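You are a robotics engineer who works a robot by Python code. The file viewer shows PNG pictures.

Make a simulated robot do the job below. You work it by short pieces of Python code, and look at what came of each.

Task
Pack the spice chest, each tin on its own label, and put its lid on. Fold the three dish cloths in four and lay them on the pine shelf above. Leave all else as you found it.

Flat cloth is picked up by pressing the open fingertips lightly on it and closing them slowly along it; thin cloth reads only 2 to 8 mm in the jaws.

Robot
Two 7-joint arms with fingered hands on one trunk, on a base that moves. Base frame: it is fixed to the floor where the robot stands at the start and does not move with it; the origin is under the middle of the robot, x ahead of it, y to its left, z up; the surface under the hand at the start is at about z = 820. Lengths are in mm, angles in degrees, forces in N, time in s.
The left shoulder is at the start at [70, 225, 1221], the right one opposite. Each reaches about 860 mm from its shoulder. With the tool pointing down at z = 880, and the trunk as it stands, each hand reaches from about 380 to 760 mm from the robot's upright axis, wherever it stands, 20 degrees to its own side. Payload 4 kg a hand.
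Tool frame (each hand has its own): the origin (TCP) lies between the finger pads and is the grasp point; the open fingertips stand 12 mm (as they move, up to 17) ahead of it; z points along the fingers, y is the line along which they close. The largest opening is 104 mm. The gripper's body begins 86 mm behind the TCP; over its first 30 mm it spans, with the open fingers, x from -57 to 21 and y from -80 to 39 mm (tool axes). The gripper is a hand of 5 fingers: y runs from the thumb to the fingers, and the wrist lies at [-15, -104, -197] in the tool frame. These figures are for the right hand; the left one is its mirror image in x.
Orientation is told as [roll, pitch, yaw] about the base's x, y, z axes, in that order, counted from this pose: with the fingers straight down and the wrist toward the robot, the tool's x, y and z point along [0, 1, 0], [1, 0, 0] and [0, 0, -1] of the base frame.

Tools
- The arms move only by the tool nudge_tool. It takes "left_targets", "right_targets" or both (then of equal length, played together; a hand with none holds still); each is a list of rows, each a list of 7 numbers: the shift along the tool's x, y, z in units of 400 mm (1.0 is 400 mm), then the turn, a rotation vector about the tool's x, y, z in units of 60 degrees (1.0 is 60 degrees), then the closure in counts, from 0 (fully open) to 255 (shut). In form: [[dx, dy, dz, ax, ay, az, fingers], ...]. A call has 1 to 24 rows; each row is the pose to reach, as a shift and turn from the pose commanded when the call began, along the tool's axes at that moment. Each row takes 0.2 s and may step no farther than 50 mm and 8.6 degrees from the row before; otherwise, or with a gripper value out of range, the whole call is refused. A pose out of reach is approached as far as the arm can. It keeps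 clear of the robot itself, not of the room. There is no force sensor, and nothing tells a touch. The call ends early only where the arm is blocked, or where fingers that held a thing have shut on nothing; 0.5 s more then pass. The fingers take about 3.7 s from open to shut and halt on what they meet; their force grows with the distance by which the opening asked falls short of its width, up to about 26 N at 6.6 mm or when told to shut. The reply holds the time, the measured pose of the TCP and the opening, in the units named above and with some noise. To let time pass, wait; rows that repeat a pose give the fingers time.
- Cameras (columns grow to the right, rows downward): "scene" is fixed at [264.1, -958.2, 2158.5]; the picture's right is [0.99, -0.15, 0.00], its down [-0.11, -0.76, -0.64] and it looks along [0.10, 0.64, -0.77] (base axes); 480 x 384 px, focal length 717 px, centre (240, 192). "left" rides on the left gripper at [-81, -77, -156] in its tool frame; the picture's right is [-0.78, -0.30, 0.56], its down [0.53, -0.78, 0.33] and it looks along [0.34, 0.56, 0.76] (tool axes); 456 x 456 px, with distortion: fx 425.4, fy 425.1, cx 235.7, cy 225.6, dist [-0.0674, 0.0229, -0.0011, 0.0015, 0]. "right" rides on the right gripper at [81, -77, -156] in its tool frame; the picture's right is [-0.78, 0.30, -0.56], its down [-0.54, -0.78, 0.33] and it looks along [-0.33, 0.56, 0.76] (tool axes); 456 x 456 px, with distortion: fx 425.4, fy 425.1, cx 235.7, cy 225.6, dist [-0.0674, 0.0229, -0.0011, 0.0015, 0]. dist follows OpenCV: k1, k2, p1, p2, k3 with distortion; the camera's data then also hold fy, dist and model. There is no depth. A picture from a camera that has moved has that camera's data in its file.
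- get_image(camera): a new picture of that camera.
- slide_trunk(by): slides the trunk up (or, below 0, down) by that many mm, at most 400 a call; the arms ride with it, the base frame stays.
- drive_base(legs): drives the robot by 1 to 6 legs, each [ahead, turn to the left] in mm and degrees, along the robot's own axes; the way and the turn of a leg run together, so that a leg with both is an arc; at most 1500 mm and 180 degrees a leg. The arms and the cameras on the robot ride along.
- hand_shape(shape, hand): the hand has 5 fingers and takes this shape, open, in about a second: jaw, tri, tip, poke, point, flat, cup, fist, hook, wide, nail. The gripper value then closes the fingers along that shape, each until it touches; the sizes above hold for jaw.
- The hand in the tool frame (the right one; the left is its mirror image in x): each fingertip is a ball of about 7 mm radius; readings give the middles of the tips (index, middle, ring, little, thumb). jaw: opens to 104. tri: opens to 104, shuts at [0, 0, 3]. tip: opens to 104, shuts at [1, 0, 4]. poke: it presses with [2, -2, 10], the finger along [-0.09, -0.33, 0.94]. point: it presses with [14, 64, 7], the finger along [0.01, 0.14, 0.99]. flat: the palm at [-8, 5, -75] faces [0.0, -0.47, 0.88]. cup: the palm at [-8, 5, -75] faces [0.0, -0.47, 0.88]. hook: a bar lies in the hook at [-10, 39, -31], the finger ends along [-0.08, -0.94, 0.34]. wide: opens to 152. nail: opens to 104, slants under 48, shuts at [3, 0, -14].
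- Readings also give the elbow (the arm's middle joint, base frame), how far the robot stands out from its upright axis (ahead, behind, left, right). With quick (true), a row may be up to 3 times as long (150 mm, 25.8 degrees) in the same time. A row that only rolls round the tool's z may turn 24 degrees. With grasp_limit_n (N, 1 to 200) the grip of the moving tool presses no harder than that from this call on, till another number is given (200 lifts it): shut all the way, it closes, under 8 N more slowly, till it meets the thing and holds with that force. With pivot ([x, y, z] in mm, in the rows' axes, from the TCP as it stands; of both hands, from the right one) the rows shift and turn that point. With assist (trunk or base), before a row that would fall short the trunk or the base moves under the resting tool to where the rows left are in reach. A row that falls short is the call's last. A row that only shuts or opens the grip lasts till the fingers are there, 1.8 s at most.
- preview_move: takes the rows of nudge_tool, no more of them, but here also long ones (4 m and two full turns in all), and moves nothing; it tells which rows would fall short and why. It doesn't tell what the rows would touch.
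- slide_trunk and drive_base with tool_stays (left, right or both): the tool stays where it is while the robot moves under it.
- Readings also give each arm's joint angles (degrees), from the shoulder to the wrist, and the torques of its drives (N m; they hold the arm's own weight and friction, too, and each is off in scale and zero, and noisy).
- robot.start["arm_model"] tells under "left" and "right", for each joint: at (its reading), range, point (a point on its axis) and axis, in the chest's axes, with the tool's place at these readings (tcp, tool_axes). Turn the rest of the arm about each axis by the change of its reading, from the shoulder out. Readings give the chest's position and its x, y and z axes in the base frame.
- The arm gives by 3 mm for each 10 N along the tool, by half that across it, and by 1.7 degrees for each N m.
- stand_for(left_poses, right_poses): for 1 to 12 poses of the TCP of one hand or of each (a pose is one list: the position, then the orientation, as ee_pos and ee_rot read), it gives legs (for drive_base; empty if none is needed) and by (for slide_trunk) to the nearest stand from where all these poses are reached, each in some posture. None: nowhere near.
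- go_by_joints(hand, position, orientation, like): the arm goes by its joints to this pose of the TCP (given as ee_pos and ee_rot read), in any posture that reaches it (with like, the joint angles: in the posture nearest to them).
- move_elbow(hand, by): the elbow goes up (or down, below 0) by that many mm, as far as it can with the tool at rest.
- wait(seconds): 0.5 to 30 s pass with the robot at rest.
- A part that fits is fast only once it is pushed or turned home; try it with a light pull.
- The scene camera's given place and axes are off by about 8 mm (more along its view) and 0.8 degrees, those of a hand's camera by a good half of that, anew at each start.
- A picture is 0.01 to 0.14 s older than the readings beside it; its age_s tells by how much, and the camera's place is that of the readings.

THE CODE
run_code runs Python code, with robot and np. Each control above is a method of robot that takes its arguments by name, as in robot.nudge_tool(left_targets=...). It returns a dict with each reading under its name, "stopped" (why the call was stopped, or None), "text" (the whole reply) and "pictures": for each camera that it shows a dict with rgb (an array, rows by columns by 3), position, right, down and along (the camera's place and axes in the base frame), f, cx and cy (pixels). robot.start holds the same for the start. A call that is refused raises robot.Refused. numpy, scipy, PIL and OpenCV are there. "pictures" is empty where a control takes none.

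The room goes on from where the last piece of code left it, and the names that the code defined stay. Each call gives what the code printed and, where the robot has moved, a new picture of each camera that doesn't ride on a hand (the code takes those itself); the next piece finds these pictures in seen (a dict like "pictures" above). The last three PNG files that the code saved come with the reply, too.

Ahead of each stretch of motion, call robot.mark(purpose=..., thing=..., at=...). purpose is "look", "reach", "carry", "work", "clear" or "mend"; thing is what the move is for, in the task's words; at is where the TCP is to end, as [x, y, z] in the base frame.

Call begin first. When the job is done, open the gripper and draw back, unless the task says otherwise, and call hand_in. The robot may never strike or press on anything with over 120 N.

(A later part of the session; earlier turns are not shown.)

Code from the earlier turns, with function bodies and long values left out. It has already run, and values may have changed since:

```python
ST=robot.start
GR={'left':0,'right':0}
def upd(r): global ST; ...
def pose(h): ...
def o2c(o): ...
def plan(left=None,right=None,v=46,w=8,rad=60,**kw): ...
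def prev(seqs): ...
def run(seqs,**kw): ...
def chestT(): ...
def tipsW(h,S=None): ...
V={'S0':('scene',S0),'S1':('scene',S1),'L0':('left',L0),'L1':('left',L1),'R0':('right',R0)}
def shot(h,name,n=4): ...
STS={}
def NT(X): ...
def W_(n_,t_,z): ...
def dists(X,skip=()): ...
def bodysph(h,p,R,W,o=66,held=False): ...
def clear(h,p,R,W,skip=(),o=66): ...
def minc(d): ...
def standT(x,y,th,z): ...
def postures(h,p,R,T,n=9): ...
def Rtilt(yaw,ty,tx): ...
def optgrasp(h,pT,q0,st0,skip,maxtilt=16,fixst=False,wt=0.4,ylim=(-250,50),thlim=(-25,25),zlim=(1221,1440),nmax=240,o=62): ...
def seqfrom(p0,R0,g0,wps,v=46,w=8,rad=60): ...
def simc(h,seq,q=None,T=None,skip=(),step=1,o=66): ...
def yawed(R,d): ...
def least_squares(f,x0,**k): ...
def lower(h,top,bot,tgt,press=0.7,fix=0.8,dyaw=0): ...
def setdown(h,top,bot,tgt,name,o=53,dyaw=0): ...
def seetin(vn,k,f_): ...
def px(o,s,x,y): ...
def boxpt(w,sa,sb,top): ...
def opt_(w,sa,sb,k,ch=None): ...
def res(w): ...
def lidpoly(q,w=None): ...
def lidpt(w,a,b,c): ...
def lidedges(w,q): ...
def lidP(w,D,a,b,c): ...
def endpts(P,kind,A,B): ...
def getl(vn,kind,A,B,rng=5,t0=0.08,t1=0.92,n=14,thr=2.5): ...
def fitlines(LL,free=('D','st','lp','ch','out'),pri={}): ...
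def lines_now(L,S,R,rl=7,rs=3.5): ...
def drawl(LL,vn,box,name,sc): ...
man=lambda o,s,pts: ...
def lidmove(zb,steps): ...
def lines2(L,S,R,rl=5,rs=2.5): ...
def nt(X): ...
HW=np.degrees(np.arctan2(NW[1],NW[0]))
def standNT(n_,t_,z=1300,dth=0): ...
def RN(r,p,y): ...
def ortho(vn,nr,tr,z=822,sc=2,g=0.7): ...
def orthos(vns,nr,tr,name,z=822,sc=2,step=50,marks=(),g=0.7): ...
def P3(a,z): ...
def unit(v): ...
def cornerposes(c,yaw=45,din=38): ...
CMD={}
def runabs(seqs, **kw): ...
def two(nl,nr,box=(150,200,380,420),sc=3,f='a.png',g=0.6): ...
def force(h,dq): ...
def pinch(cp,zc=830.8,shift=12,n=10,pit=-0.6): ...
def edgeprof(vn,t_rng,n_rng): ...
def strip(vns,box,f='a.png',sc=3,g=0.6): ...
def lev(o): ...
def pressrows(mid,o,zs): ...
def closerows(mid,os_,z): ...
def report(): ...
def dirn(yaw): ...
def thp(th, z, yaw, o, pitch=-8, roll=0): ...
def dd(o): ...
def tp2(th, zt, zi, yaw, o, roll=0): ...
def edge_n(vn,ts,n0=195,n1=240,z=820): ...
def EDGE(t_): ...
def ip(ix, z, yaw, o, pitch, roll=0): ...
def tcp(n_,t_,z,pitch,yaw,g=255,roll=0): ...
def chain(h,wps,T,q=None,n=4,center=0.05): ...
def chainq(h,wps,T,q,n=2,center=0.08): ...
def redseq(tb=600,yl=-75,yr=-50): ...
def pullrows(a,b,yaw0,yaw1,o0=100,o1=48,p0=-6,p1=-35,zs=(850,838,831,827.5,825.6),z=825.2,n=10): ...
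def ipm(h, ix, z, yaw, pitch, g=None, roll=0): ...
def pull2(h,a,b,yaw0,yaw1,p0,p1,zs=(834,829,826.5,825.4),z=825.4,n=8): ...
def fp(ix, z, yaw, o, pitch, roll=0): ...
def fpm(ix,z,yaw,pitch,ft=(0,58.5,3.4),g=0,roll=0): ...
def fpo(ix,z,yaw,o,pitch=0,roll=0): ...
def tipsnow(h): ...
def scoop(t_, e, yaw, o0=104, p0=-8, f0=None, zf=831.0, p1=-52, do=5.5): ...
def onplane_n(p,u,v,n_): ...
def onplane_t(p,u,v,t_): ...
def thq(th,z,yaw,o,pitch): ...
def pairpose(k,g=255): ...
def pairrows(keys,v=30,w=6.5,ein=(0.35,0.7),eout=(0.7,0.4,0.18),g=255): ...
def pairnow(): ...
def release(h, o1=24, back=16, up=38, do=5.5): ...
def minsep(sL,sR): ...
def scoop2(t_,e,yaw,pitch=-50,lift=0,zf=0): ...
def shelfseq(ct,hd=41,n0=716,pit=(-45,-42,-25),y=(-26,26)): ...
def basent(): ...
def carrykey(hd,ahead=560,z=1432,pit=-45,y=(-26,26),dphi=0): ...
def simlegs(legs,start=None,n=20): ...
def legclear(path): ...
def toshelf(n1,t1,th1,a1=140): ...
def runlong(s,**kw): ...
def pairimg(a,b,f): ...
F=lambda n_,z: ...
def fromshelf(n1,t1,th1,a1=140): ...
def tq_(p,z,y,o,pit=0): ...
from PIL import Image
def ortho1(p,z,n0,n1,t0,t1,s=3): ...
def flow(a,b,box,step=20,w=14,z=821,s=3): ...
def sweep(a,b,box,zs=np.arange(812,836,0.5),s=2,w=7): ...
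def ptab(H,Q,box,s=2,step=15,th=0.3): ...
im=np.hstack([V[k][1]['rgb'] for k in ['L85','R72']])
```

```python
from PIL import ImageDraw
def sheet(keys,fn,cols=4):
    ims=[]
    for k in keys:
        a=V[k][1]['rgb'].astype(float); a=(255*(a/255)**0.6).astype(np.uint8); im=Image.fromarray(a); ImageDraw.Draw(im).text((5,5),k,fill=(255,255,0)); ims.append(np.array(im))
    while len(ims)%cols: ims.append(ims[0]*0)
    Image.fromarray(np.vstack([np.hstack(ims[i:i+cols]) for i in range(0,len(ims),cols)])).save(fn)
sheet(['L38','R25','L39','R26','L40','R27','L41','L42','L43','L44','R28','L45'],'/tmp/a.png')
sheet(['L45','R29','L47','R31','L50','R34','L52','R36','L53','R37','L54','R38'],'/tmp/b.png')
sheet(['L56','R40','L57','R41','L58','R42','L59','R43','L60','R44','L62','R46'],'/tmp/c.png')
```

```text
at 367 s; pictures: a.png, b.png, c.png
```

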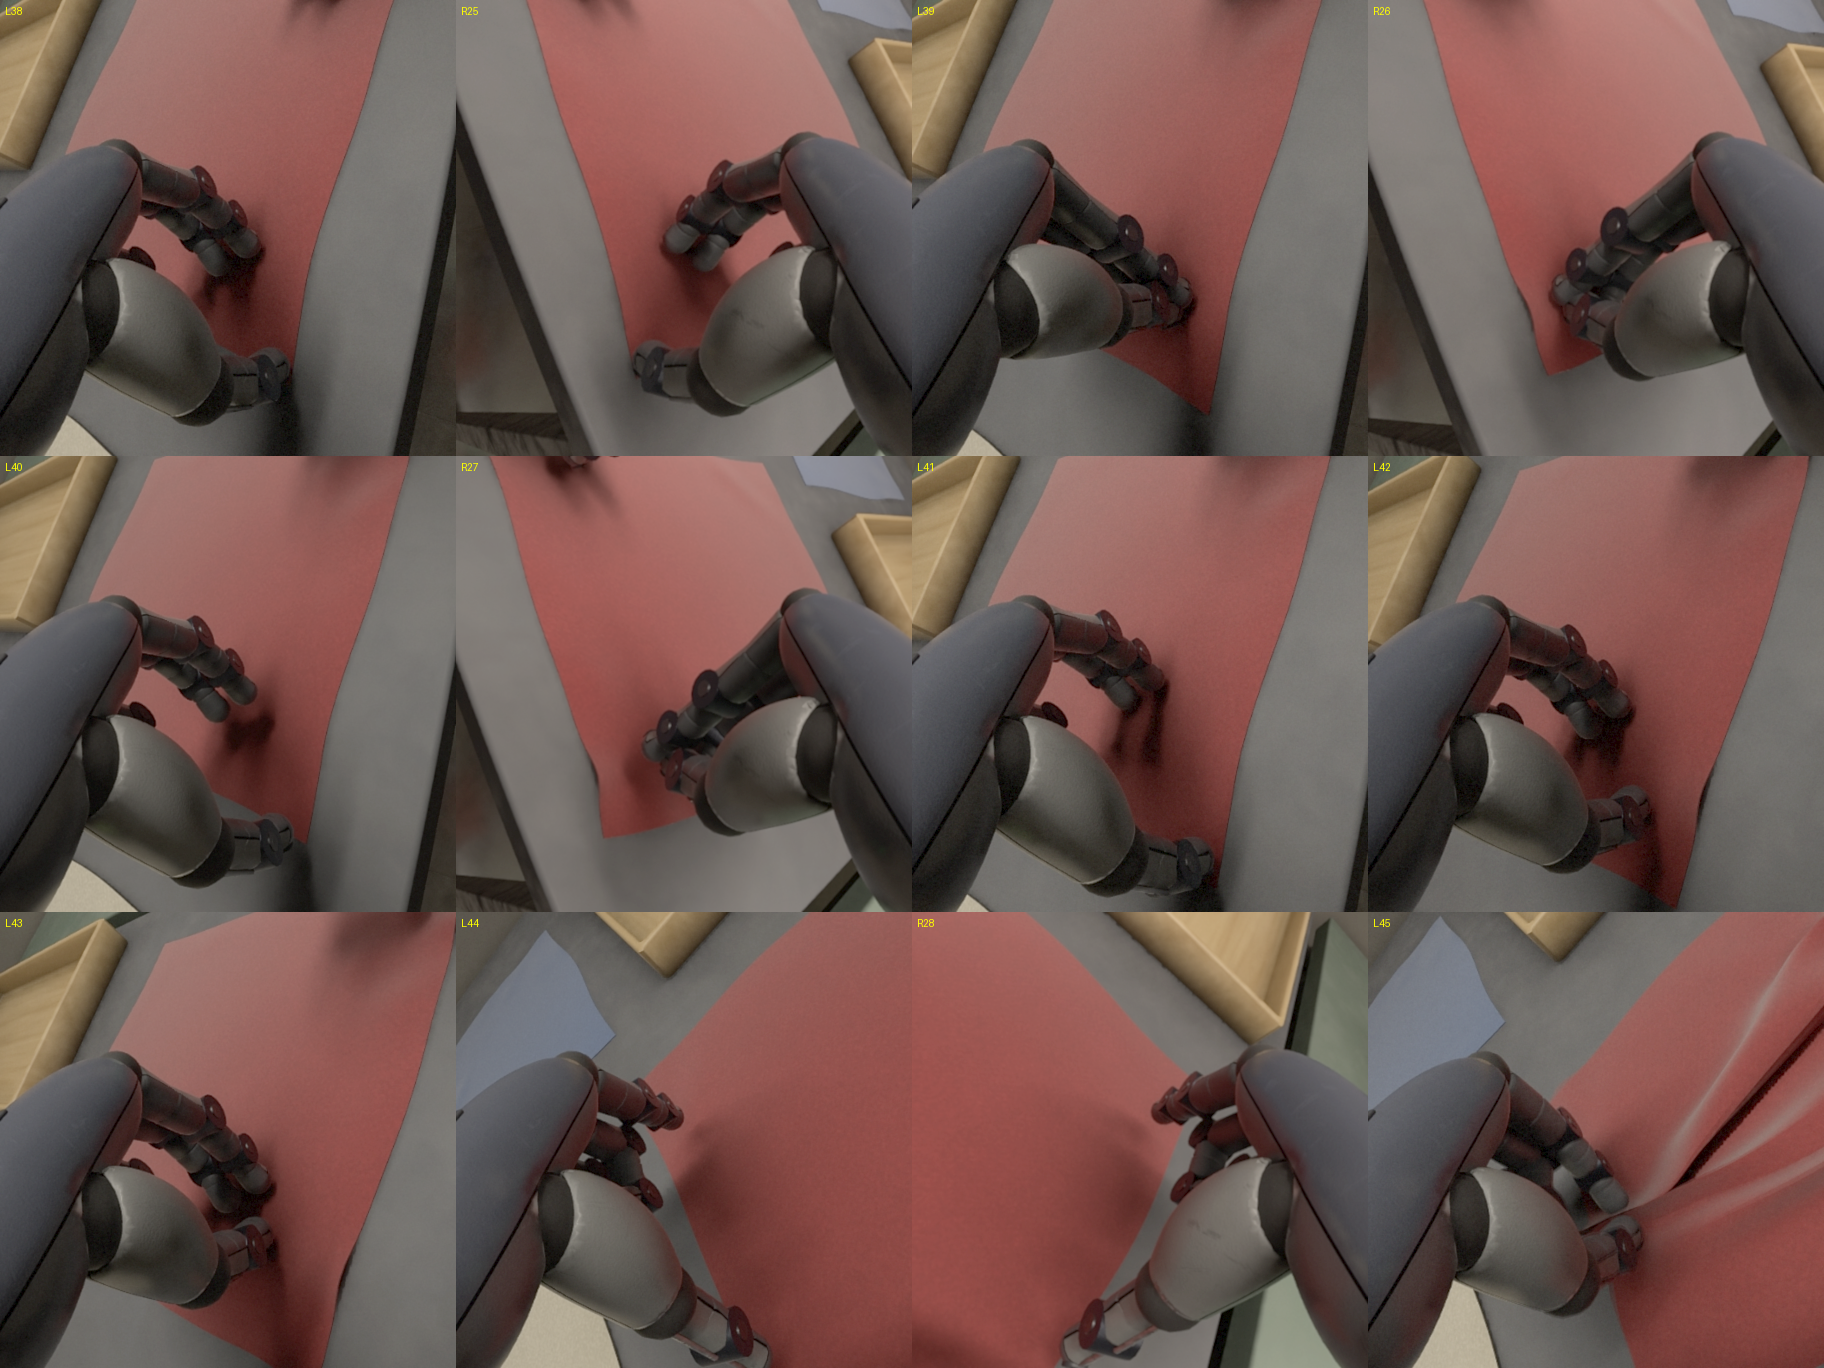

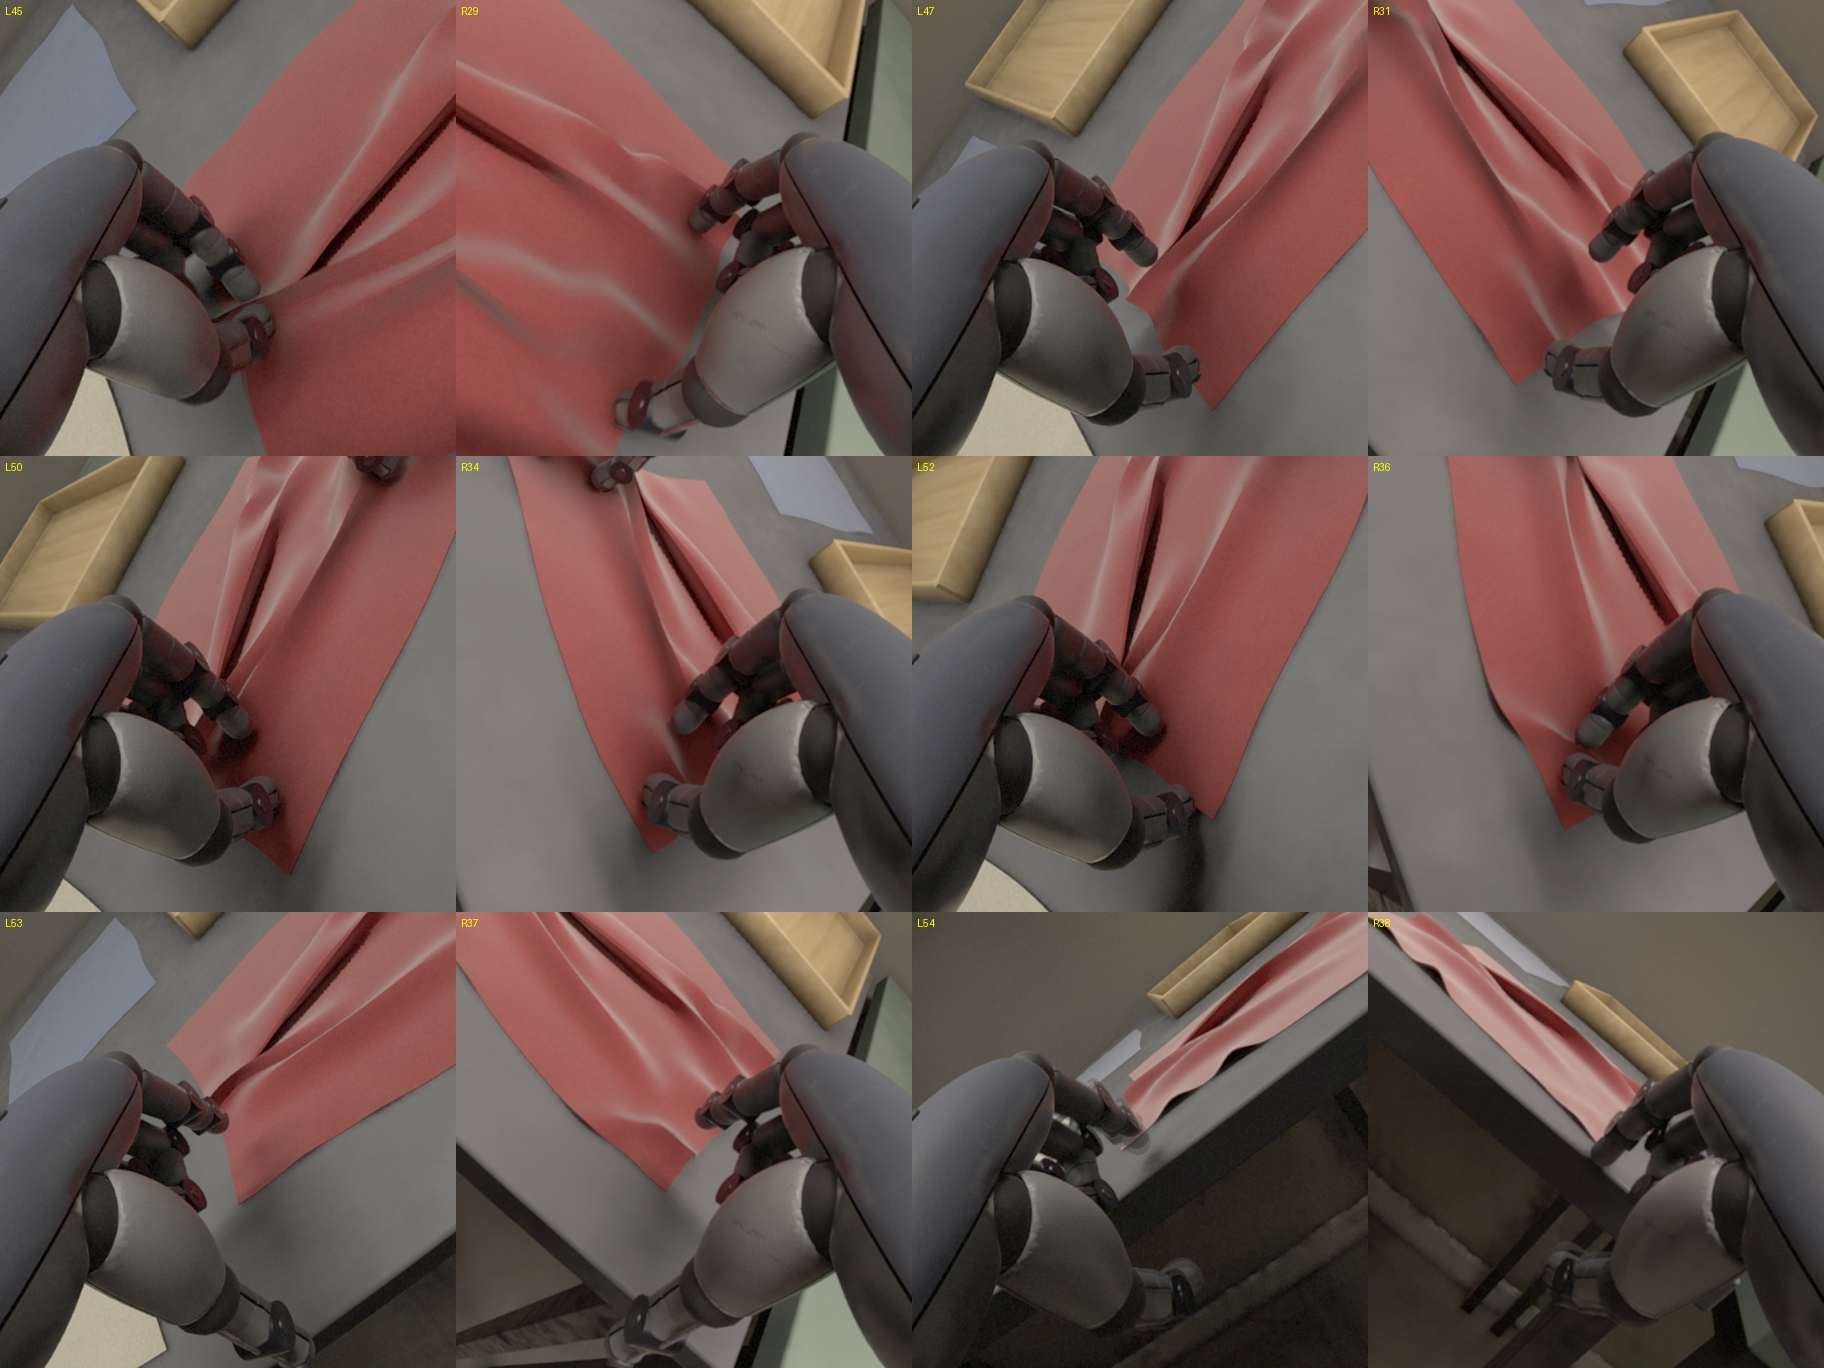

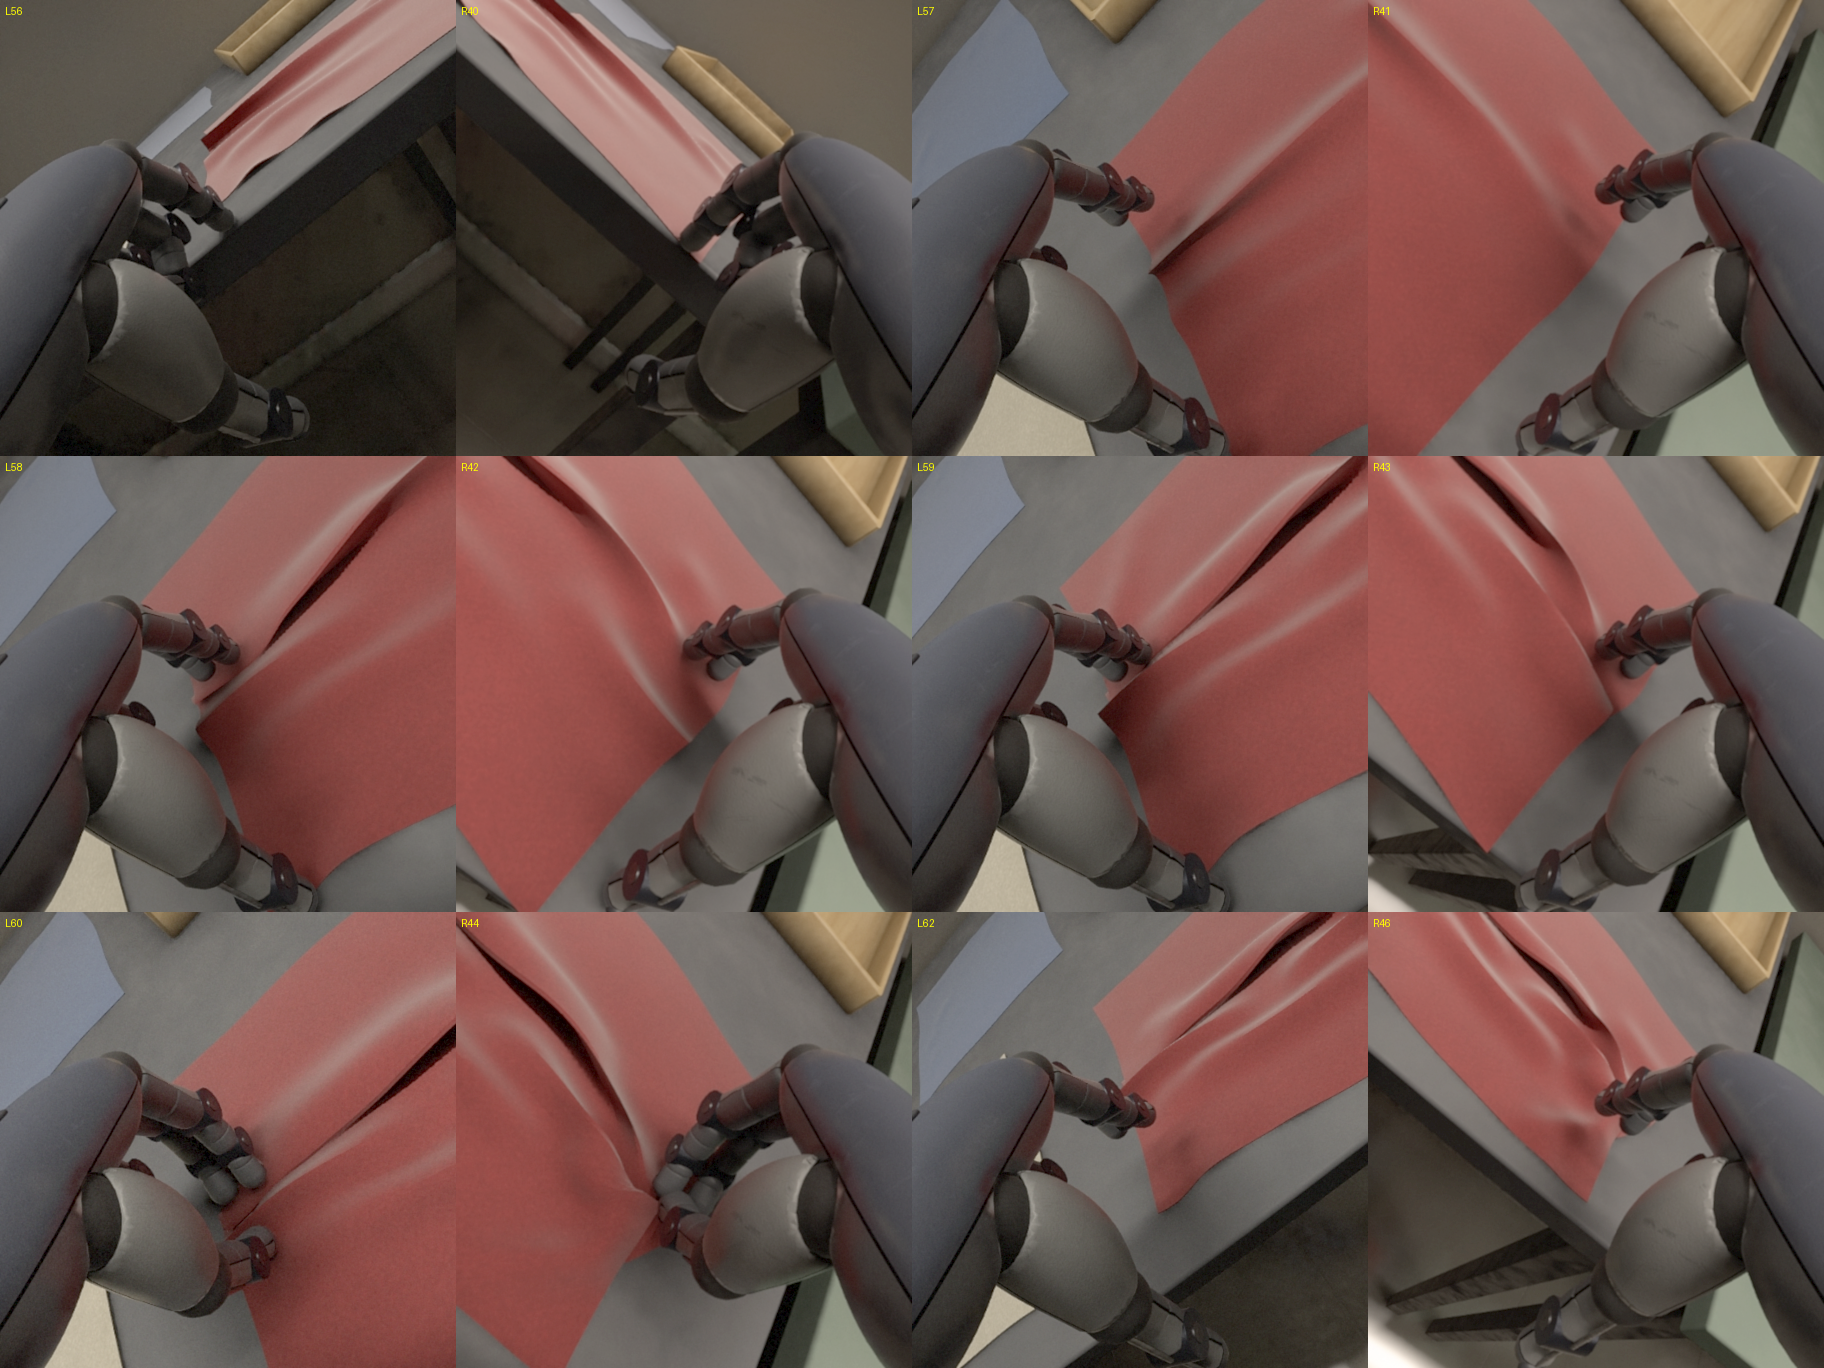

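```python
YF={'left':-18,'right':20}; TF={'left':1008.,'right':852.}
def flatp(h,n_,t_,z,pit=-20,roll=0,ft=None):
    m=-1 if h=='left' else 1; ft=np.array([-8*m,106,-19.]) if ft is None else np.array(ft)
    R=RN(roll,pit,YF[h]); return (P3((n_,t_),z)-R@ft,R,0)
W={}
for h in YF:
    p,R=pose(h); e=flatp(h,345,TF[h],897,-10); W[h]=[(p+[0,0,16],R,GR[h]*0.6,10),e]
    print(h,NT(e[0]).round())
s=plan(**W,v=32); print(len(s['left']),minsep(s['left'],s['right'])); print(prev(s))
for h in YF:
    chain(h,[('pre',W[h][-1]),('down',flatp(h,335,TF[h],826,-21)),('end',flatp(h,240,TF[h],826,-21))],chestT())
print(minsep([flatp('left',335,TF['left'],826,-21)],[flatp('right',335,TF['right'],826,-21)]))
```

```text
left [[ 246. 1032.  860.]]
right [[247. 825. 860.]]
21 [23, 23, 23, 23, 23, 23, 24, 24, 26, 29, 33, 36, 40, 44, 47, 51, 55, 59, 62, 64, 65]
every row is in reach
l pre      [ 246. 1032.  860.] q [22, 39, -67, 118, -11, -78, 79] marg 26 elb [ 117. 1399. 1054.] wr [ 121. 1088. 1036.]  0 0
l down     [ 245. 1029.  770.] q [8, 31, -63, 99, -40, -62, 90] marg 44 elb [  48. 1388. 1013.] wr [  90. 1095.  917.]  0 0
l end      [ 150. 1029.  770.] q [-7, 26, -61, 105, -53, -65, 88] marg 39 elb [ -29. 1394.  998.] wr [  -5. 1095.  917.]  0 0
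r pre      [247. 825. 860.] q [62, 37, -101, 96, 24, -27, 52] marg 45 elb [ -94.  587. 1170.] wr [ 124.  764. 1036.]  0 0
r down     [246. 828. 770.] q [34, 33, -77, 80, -1, -10, 50] marg 55 elb [-155.  639. 1063.] wr [ 93. 756. 917.]  0 0
r end      [151. 828. 770.] q [17, 42, -66, 95, -8, -12, 47] marg 48 elb [-249.  630. 1056.] wr [ -2. 756. 917.]  0 0
[75]
at 367 s; pictures: scene
```

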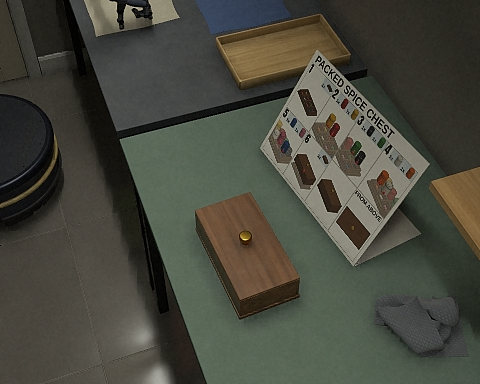

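```python
W={}
for h in YF:
    GR[h]=o2c(88); p,R=pose(h); W[h]=[(p+[0,0,16],R,o2c(95),10),flatp(h,345,TF[h],897,-10)]
s=plan(**W,v=34); print(len(s['left']))
robot.mark(purpose='mend',thing='cream dish cloth',at=W['left'][-1][0].tolist())
run(s)
for h in YF: upd(robot.hand_shape(shape='flat',hand=h)); GR[h]=0
for h in YF: print(h,ST[h+'_fingertips'],NT(tipsW(h,ST)).round(1).tolist())
a=shot('left','L92'); b=shot('right','R79')
def two_(a,b,fn='/tmp/a.png',g=0.7):
    im=np.hstack([V[a][1]['rgb'],V[b][1]['rgb']]).astype(float); Image.fromarray((255*(im/255)**g).astype(np.uint8)).resize((1824,912),Image.LANCZOS).save(fn)
two_('L92','R79')
```

```text
8
left [[-10.5, 93.1, -19.0], [10.3, 105.9, -19.6], [32.8, 96.3, -24.5], [55.0, 75.9, -35.9], [-40.9, 56.1, -47.2]] [[327.3, 994.3, 895.4], [345.5, 1010.3, 898.2], [342.6, 1034.9, 901.3], [328.4, 1062.8, 908.9], [278.6, 978.1, 916.8]]
right [[11.9, 95.3, -22.8], [-10.8, 98.8, -11.8], [-31.4, 89.5, -16.4], [-55.6, 68.2, -29.0], [47.9, 51.7, -45.6]] [[327.5, 866.8, 897.6], [340.2, 847.3, 887.3], [337.9, 824.6, 890.2], [324.4, 793.9, 898.8], [271.2, 884.7, 912.6]]
at 372 s; pictures: scene, a.png
```

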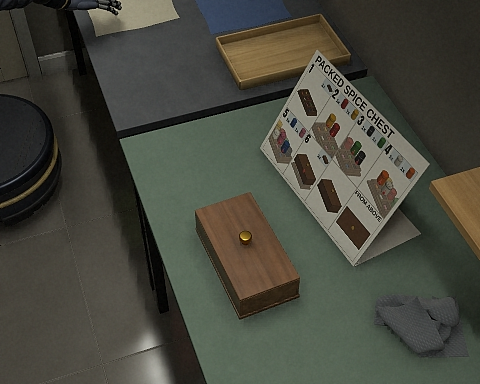

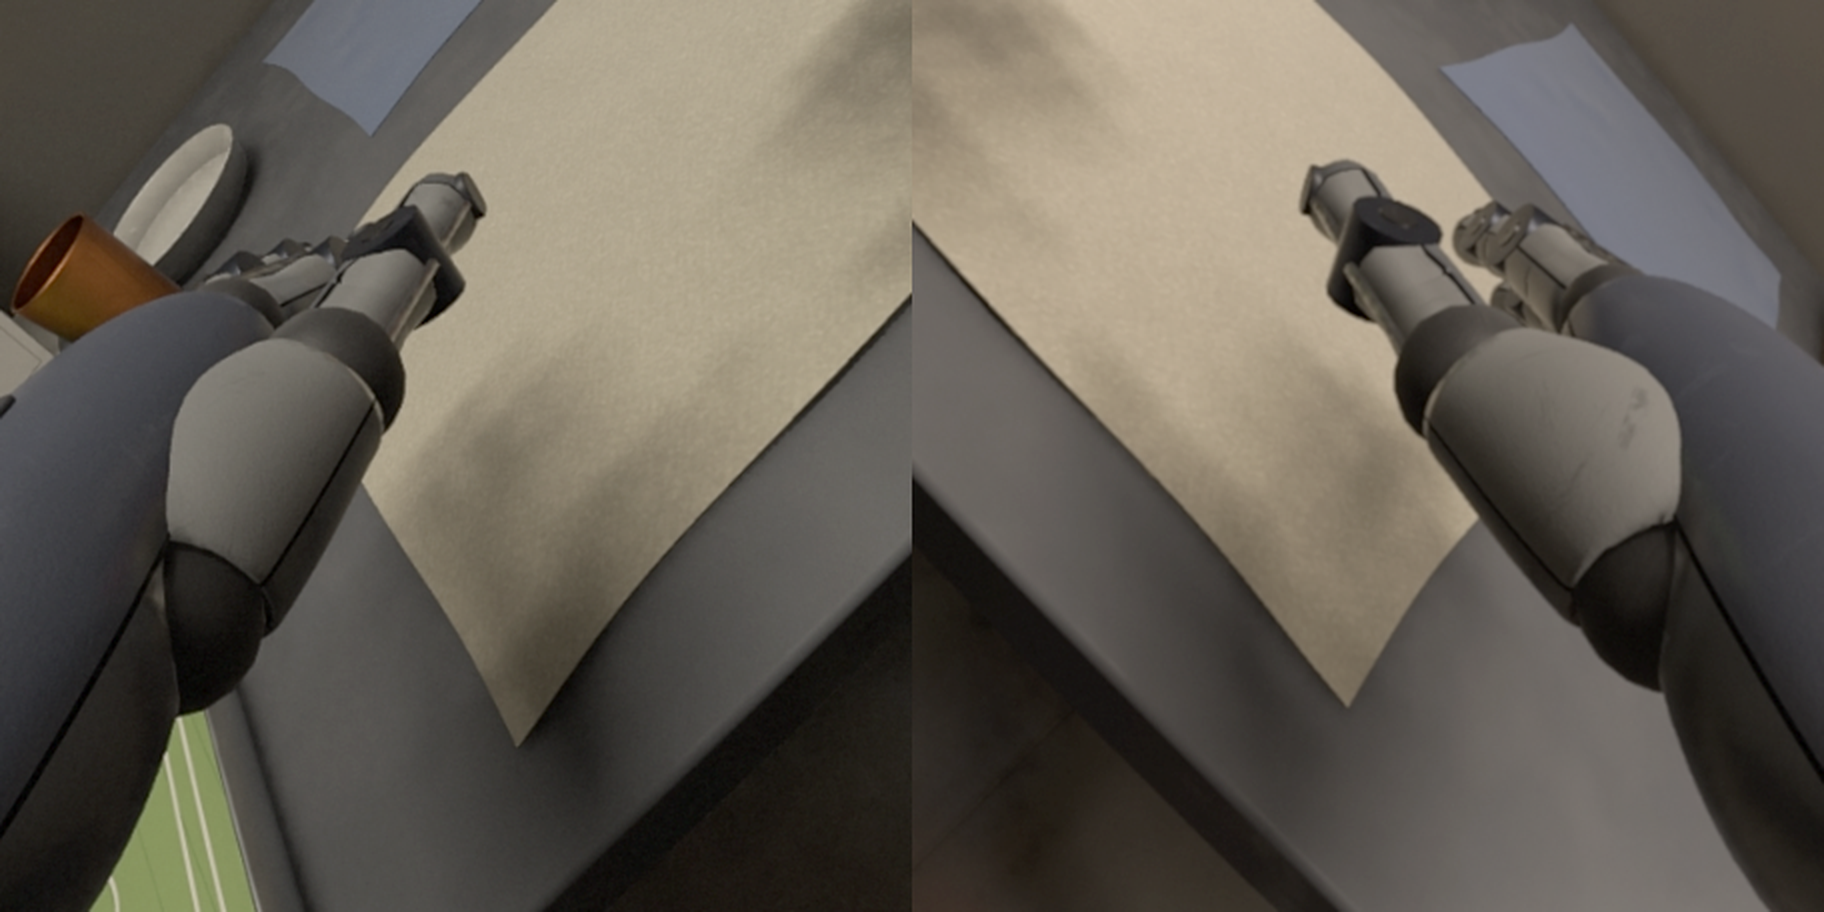

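```python
FT={}
for h in YF:
    p,R=pose(h); T=tipsnow(h); Tw=np.array([W_(*x) for x in T]); FT[h]=(Tw-p)@R; print(h,FT[h].round(1).tolist(),(FT[h]@[0,-0.47,0.883]).round(1))
def flatp(h,n_,t_,z,pit=-22,roll=0):
    m=-1 if h=='left' else 1; ft=np.array([-10.3*m,106,-19.6]); R=RN(roll,pit,YF[h]); return (P3((n_,t_),z)-R@ft,R,0)
TF={'left':1004.,'right':855.}
for h in YF:
    p,R,g=flatp(h,335,TF[h],826.5); print(h,NT(p+FT[h]@R.T).round(1).tolist())
```

```text
left [[-11.7, 92.9, -19.6], [10.1, 106.7, -20.3], [33.1, 97.3, -24.0], [54.4, 76.2, -35.9], [-40.8, 57.4, -47.2]] [-61.  -68.1 -66.9 -67.5 -68.6]
right [[12.3, 94.8, -23.2], [-11.1, 98.9, -12.4], [-32.4, 90.3, -16.1], [-56.1, 67.6, -29.3], [48.0, 51.7, -44.9]] [-65.1 -57.5 -56.6 -57.6 -64. ]
left [[316.6, 986.8, 821.6], [335.3, 1003.7, 827.4], [332.8, 1028.7, 827.3], [316.6, 1056.4, 830.5], [266.5, 972.5, 833.9]]
right [[316.3, 872.2, 825.7], [331.6, 853.0, 817.2], [330.1, 829.7, 817.3], [313.8, 798.6, 821.1], [258.8, 889.3, 829.6]]
at 372 s; pictures: scene
```

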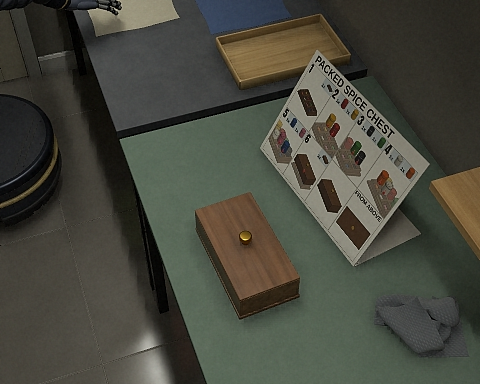

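```python
s=plan(**{h:[flatp(h,338,TF[h],846)] for h in YF},v=30); print(len(s['left']))
robot.mark(purpose='reach',thing='cream dish cloth',at=flatp('left',335,TF['left'],826)[0].tolist())
run(s)
for h in YF: FT[h]=np.array(ST[h+'_fingertips']); print(h,FT[h].tolist(),(FT[h]@[0,-0.47,0.883]).round(1),NT(tipsW(h,ST)).round(1).tolist())
tq={h:np.array(ST[h+'_joint torques']) for h in YF}
a=shot('left','L93'); b=shot('right','R80'); two_('L93','R80')
```

```text
6
left [[-10.5, 93.1, -19.0], [10.3, 105.9, -19.6], [32.8, 96.3, -24.5], [55.0, 75.9, -35.9], [-40.9, 56.1, -47.2]] [-60.5 -67.1 -66.9 -67.4 -68. ] [[319.7, 988.2, 840.2], [337.3, 1004.3, 845.5], [334.1, 1029.0, 846.4], [319.0, 1057.3, 849.3], [267.6, 973.3, 852.6]]
right [[10.8, 95.6, -24.4], [-11.1, 106.4, -19.7], [-33.0, 97.6, -24.7], [-54.3, 74.6, -35.8], [41.0, 56.6, -47.3]] [-66.5 -67.4 -67.7 -66.7 -68.4] [[319.8, 870.8, 846.9], [338.4, 854.3, 846.7], [336.5, 830.3, 848.1], [319.8, 801.5, 849.8], [267.4, 883.9, 853.2]]
at 373 s; pictures: scene, a.png
```

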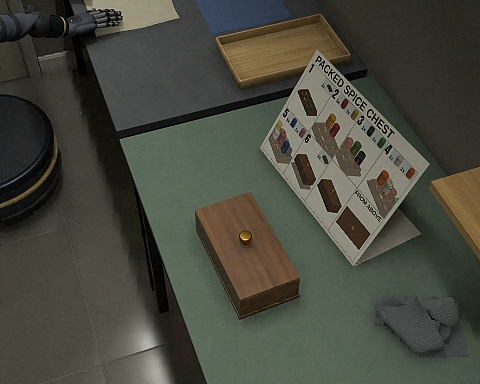

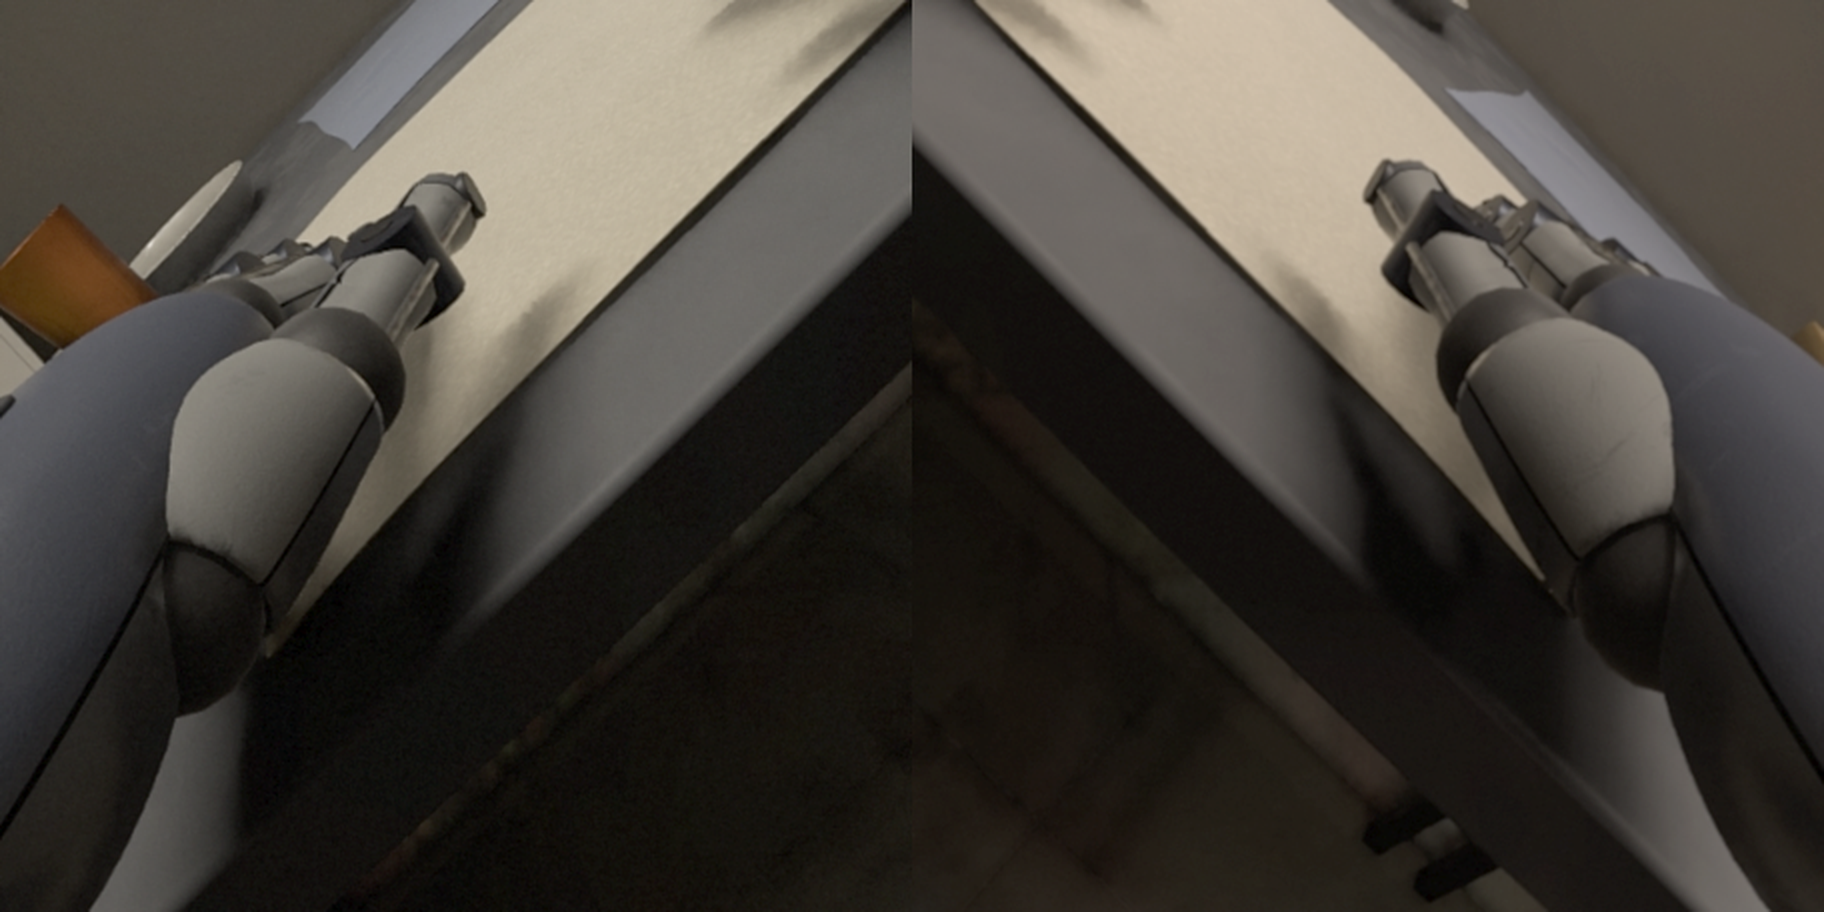

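```python
for h in YF: CMD[h]=pose(h)
ZF={'left':824.,'right':825.}
s={h:[flatp(h,337,TF[h],ZF[h]+dz) for dz in (15,8,3.5,1,0)] for h in YF}
runabs(s)
for h in YF: print(h,(np.array(ST[h+'_fingertips'])@[0,-0.47,0.883]).round(1),NT(tipsW(h,ST)).round(1).tolist(),(pose(h)[0]-CMD[h][0]).round(1),ST[h+'_ee_rot'],force(h,np.array(ST[h+'_joint torques'])-tq[h]).round(1))
a=shot('left','L94'); b=shot('right','R81'); two_('L94','R81')
```

```text
left [-65.2 -67.1 -66.9 -67.4 -68. ] [[319.7, 987.3, 824.0], [337.3, 1003.9, 824.6], [334.1, 1028.6, 825.5], [319.0, 1056.9, 828.2], [267.7, 972.8, 831.5]] [ 0.6 -0.1  0.4] [-0.2, -22.2, -7.2] [-1.1  1.5  3.5]
right [-67.5 -67.4 -67.7 -66.7 -68.4] [[319.4, 871.3, 827.4], [337.6, 854.5, 826.2], [335.7, 830.4, 827.5], [319.1, 801.7, 829.1], [266.6, 884.0, 833.0]] [0.1 0.1 0.8] [0.0, -22.1, 30.9] [-0.9 -1.2  3.3]
at 375 s; pictures: scene, a.png
```

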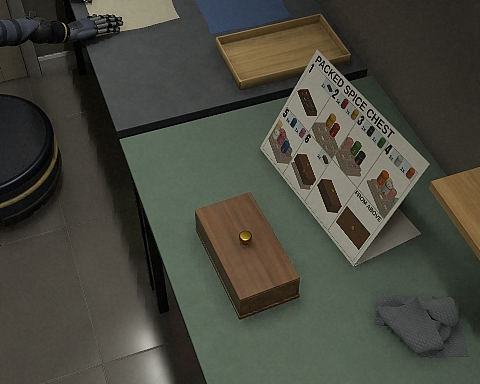

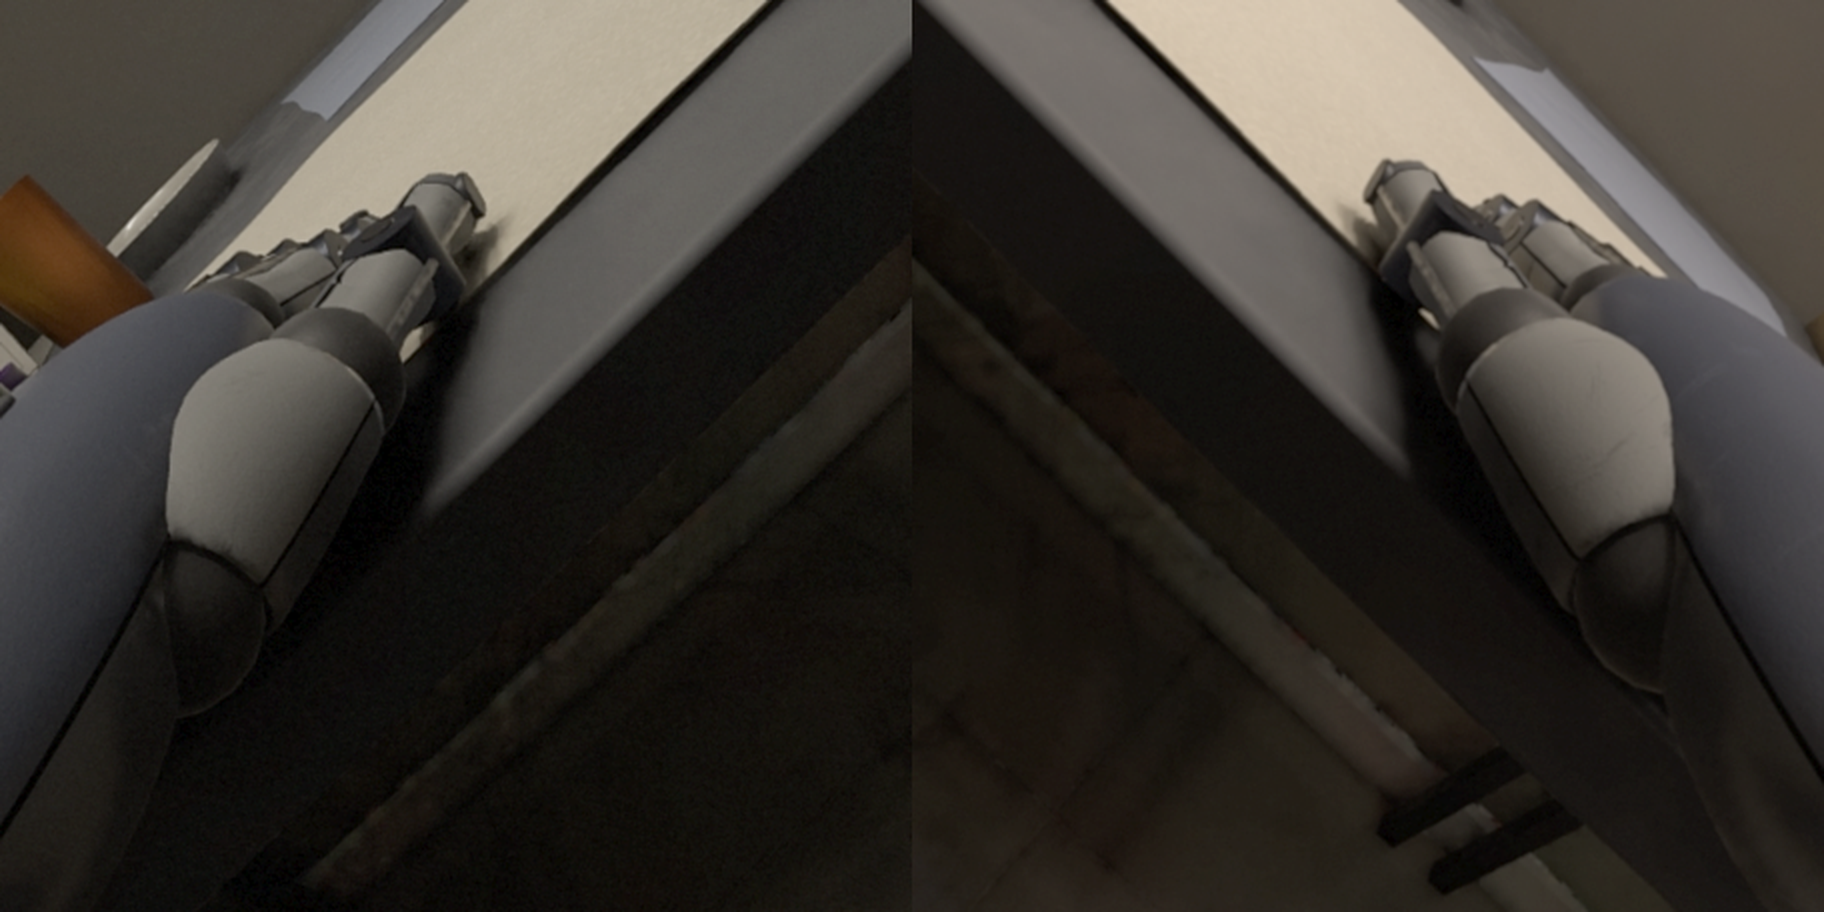

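```python
ZF={'left':821.5,'right':822.5}
robot.mark(purpose='work',thing='cream dish cloth',at=flatp('left',307,TF['left'],822)[0].tolist())
s={h:[flatp(h,337-d,TF[h],ZF[h]+dz) for d,dz in [(0,0.8),(2,0),(6,0),(12,0),(18,0),(24,0),(28,0),(30,0)]] for h in YF}
runabs(s)
def frep():
    for h in YF: print(h,(np.array(ST[h+'_fingertips'])@[0,-0.47,0.883]).round(1),NT(tipsW(h,ST)).round(1).tolist(),(pose(h)[0]-CMD[h][0]).round(1),ST[h+'_ee_rot'],force(h,np.array(ST[h+'_joint torques'])-tq[h]).round(1))
frep(); a=shot('left','L95'); b=shot('right','R82'); two_('L95','R82')
c=shot('scene','S45'); Image.fromarray(np.hstack([V[k][1]['rgb'][:70,50:230] for k in ('S44','S45')])).resize((1800,350),Image.LANCZOS).save('/tmp/b.png')
```

```text
left [-66.3 -66.8 -67.7 -67.4 -68. ] [[290.9, 986.0, 823.7], [308.3, 1004.3, 823.1], [305.1, 1026.5, 824.9], [289.3, 1056.7, 826.8], [238.1, 972.5, 830.0]] [ 1.4 -0.4  1.2] [-0.2, -22.5, -7.1] [ 4.4 -0.7  3.3]
right [-67.4 -66.2 -66.3 -66.7 -68.4] [[290.8, 872.7, 827.1], [309.9, 854.6, 824.7], [307.4, 830.0, 825.9], [291.2, 801.6, 828.7], [238.9, 884.0, 832.5]] [2.5 0.7 2.6] [0.0, -22.4, 30.8] [8.7 2.4 1.6]
at 377 s; pictures: scene, a.png, b.png
```

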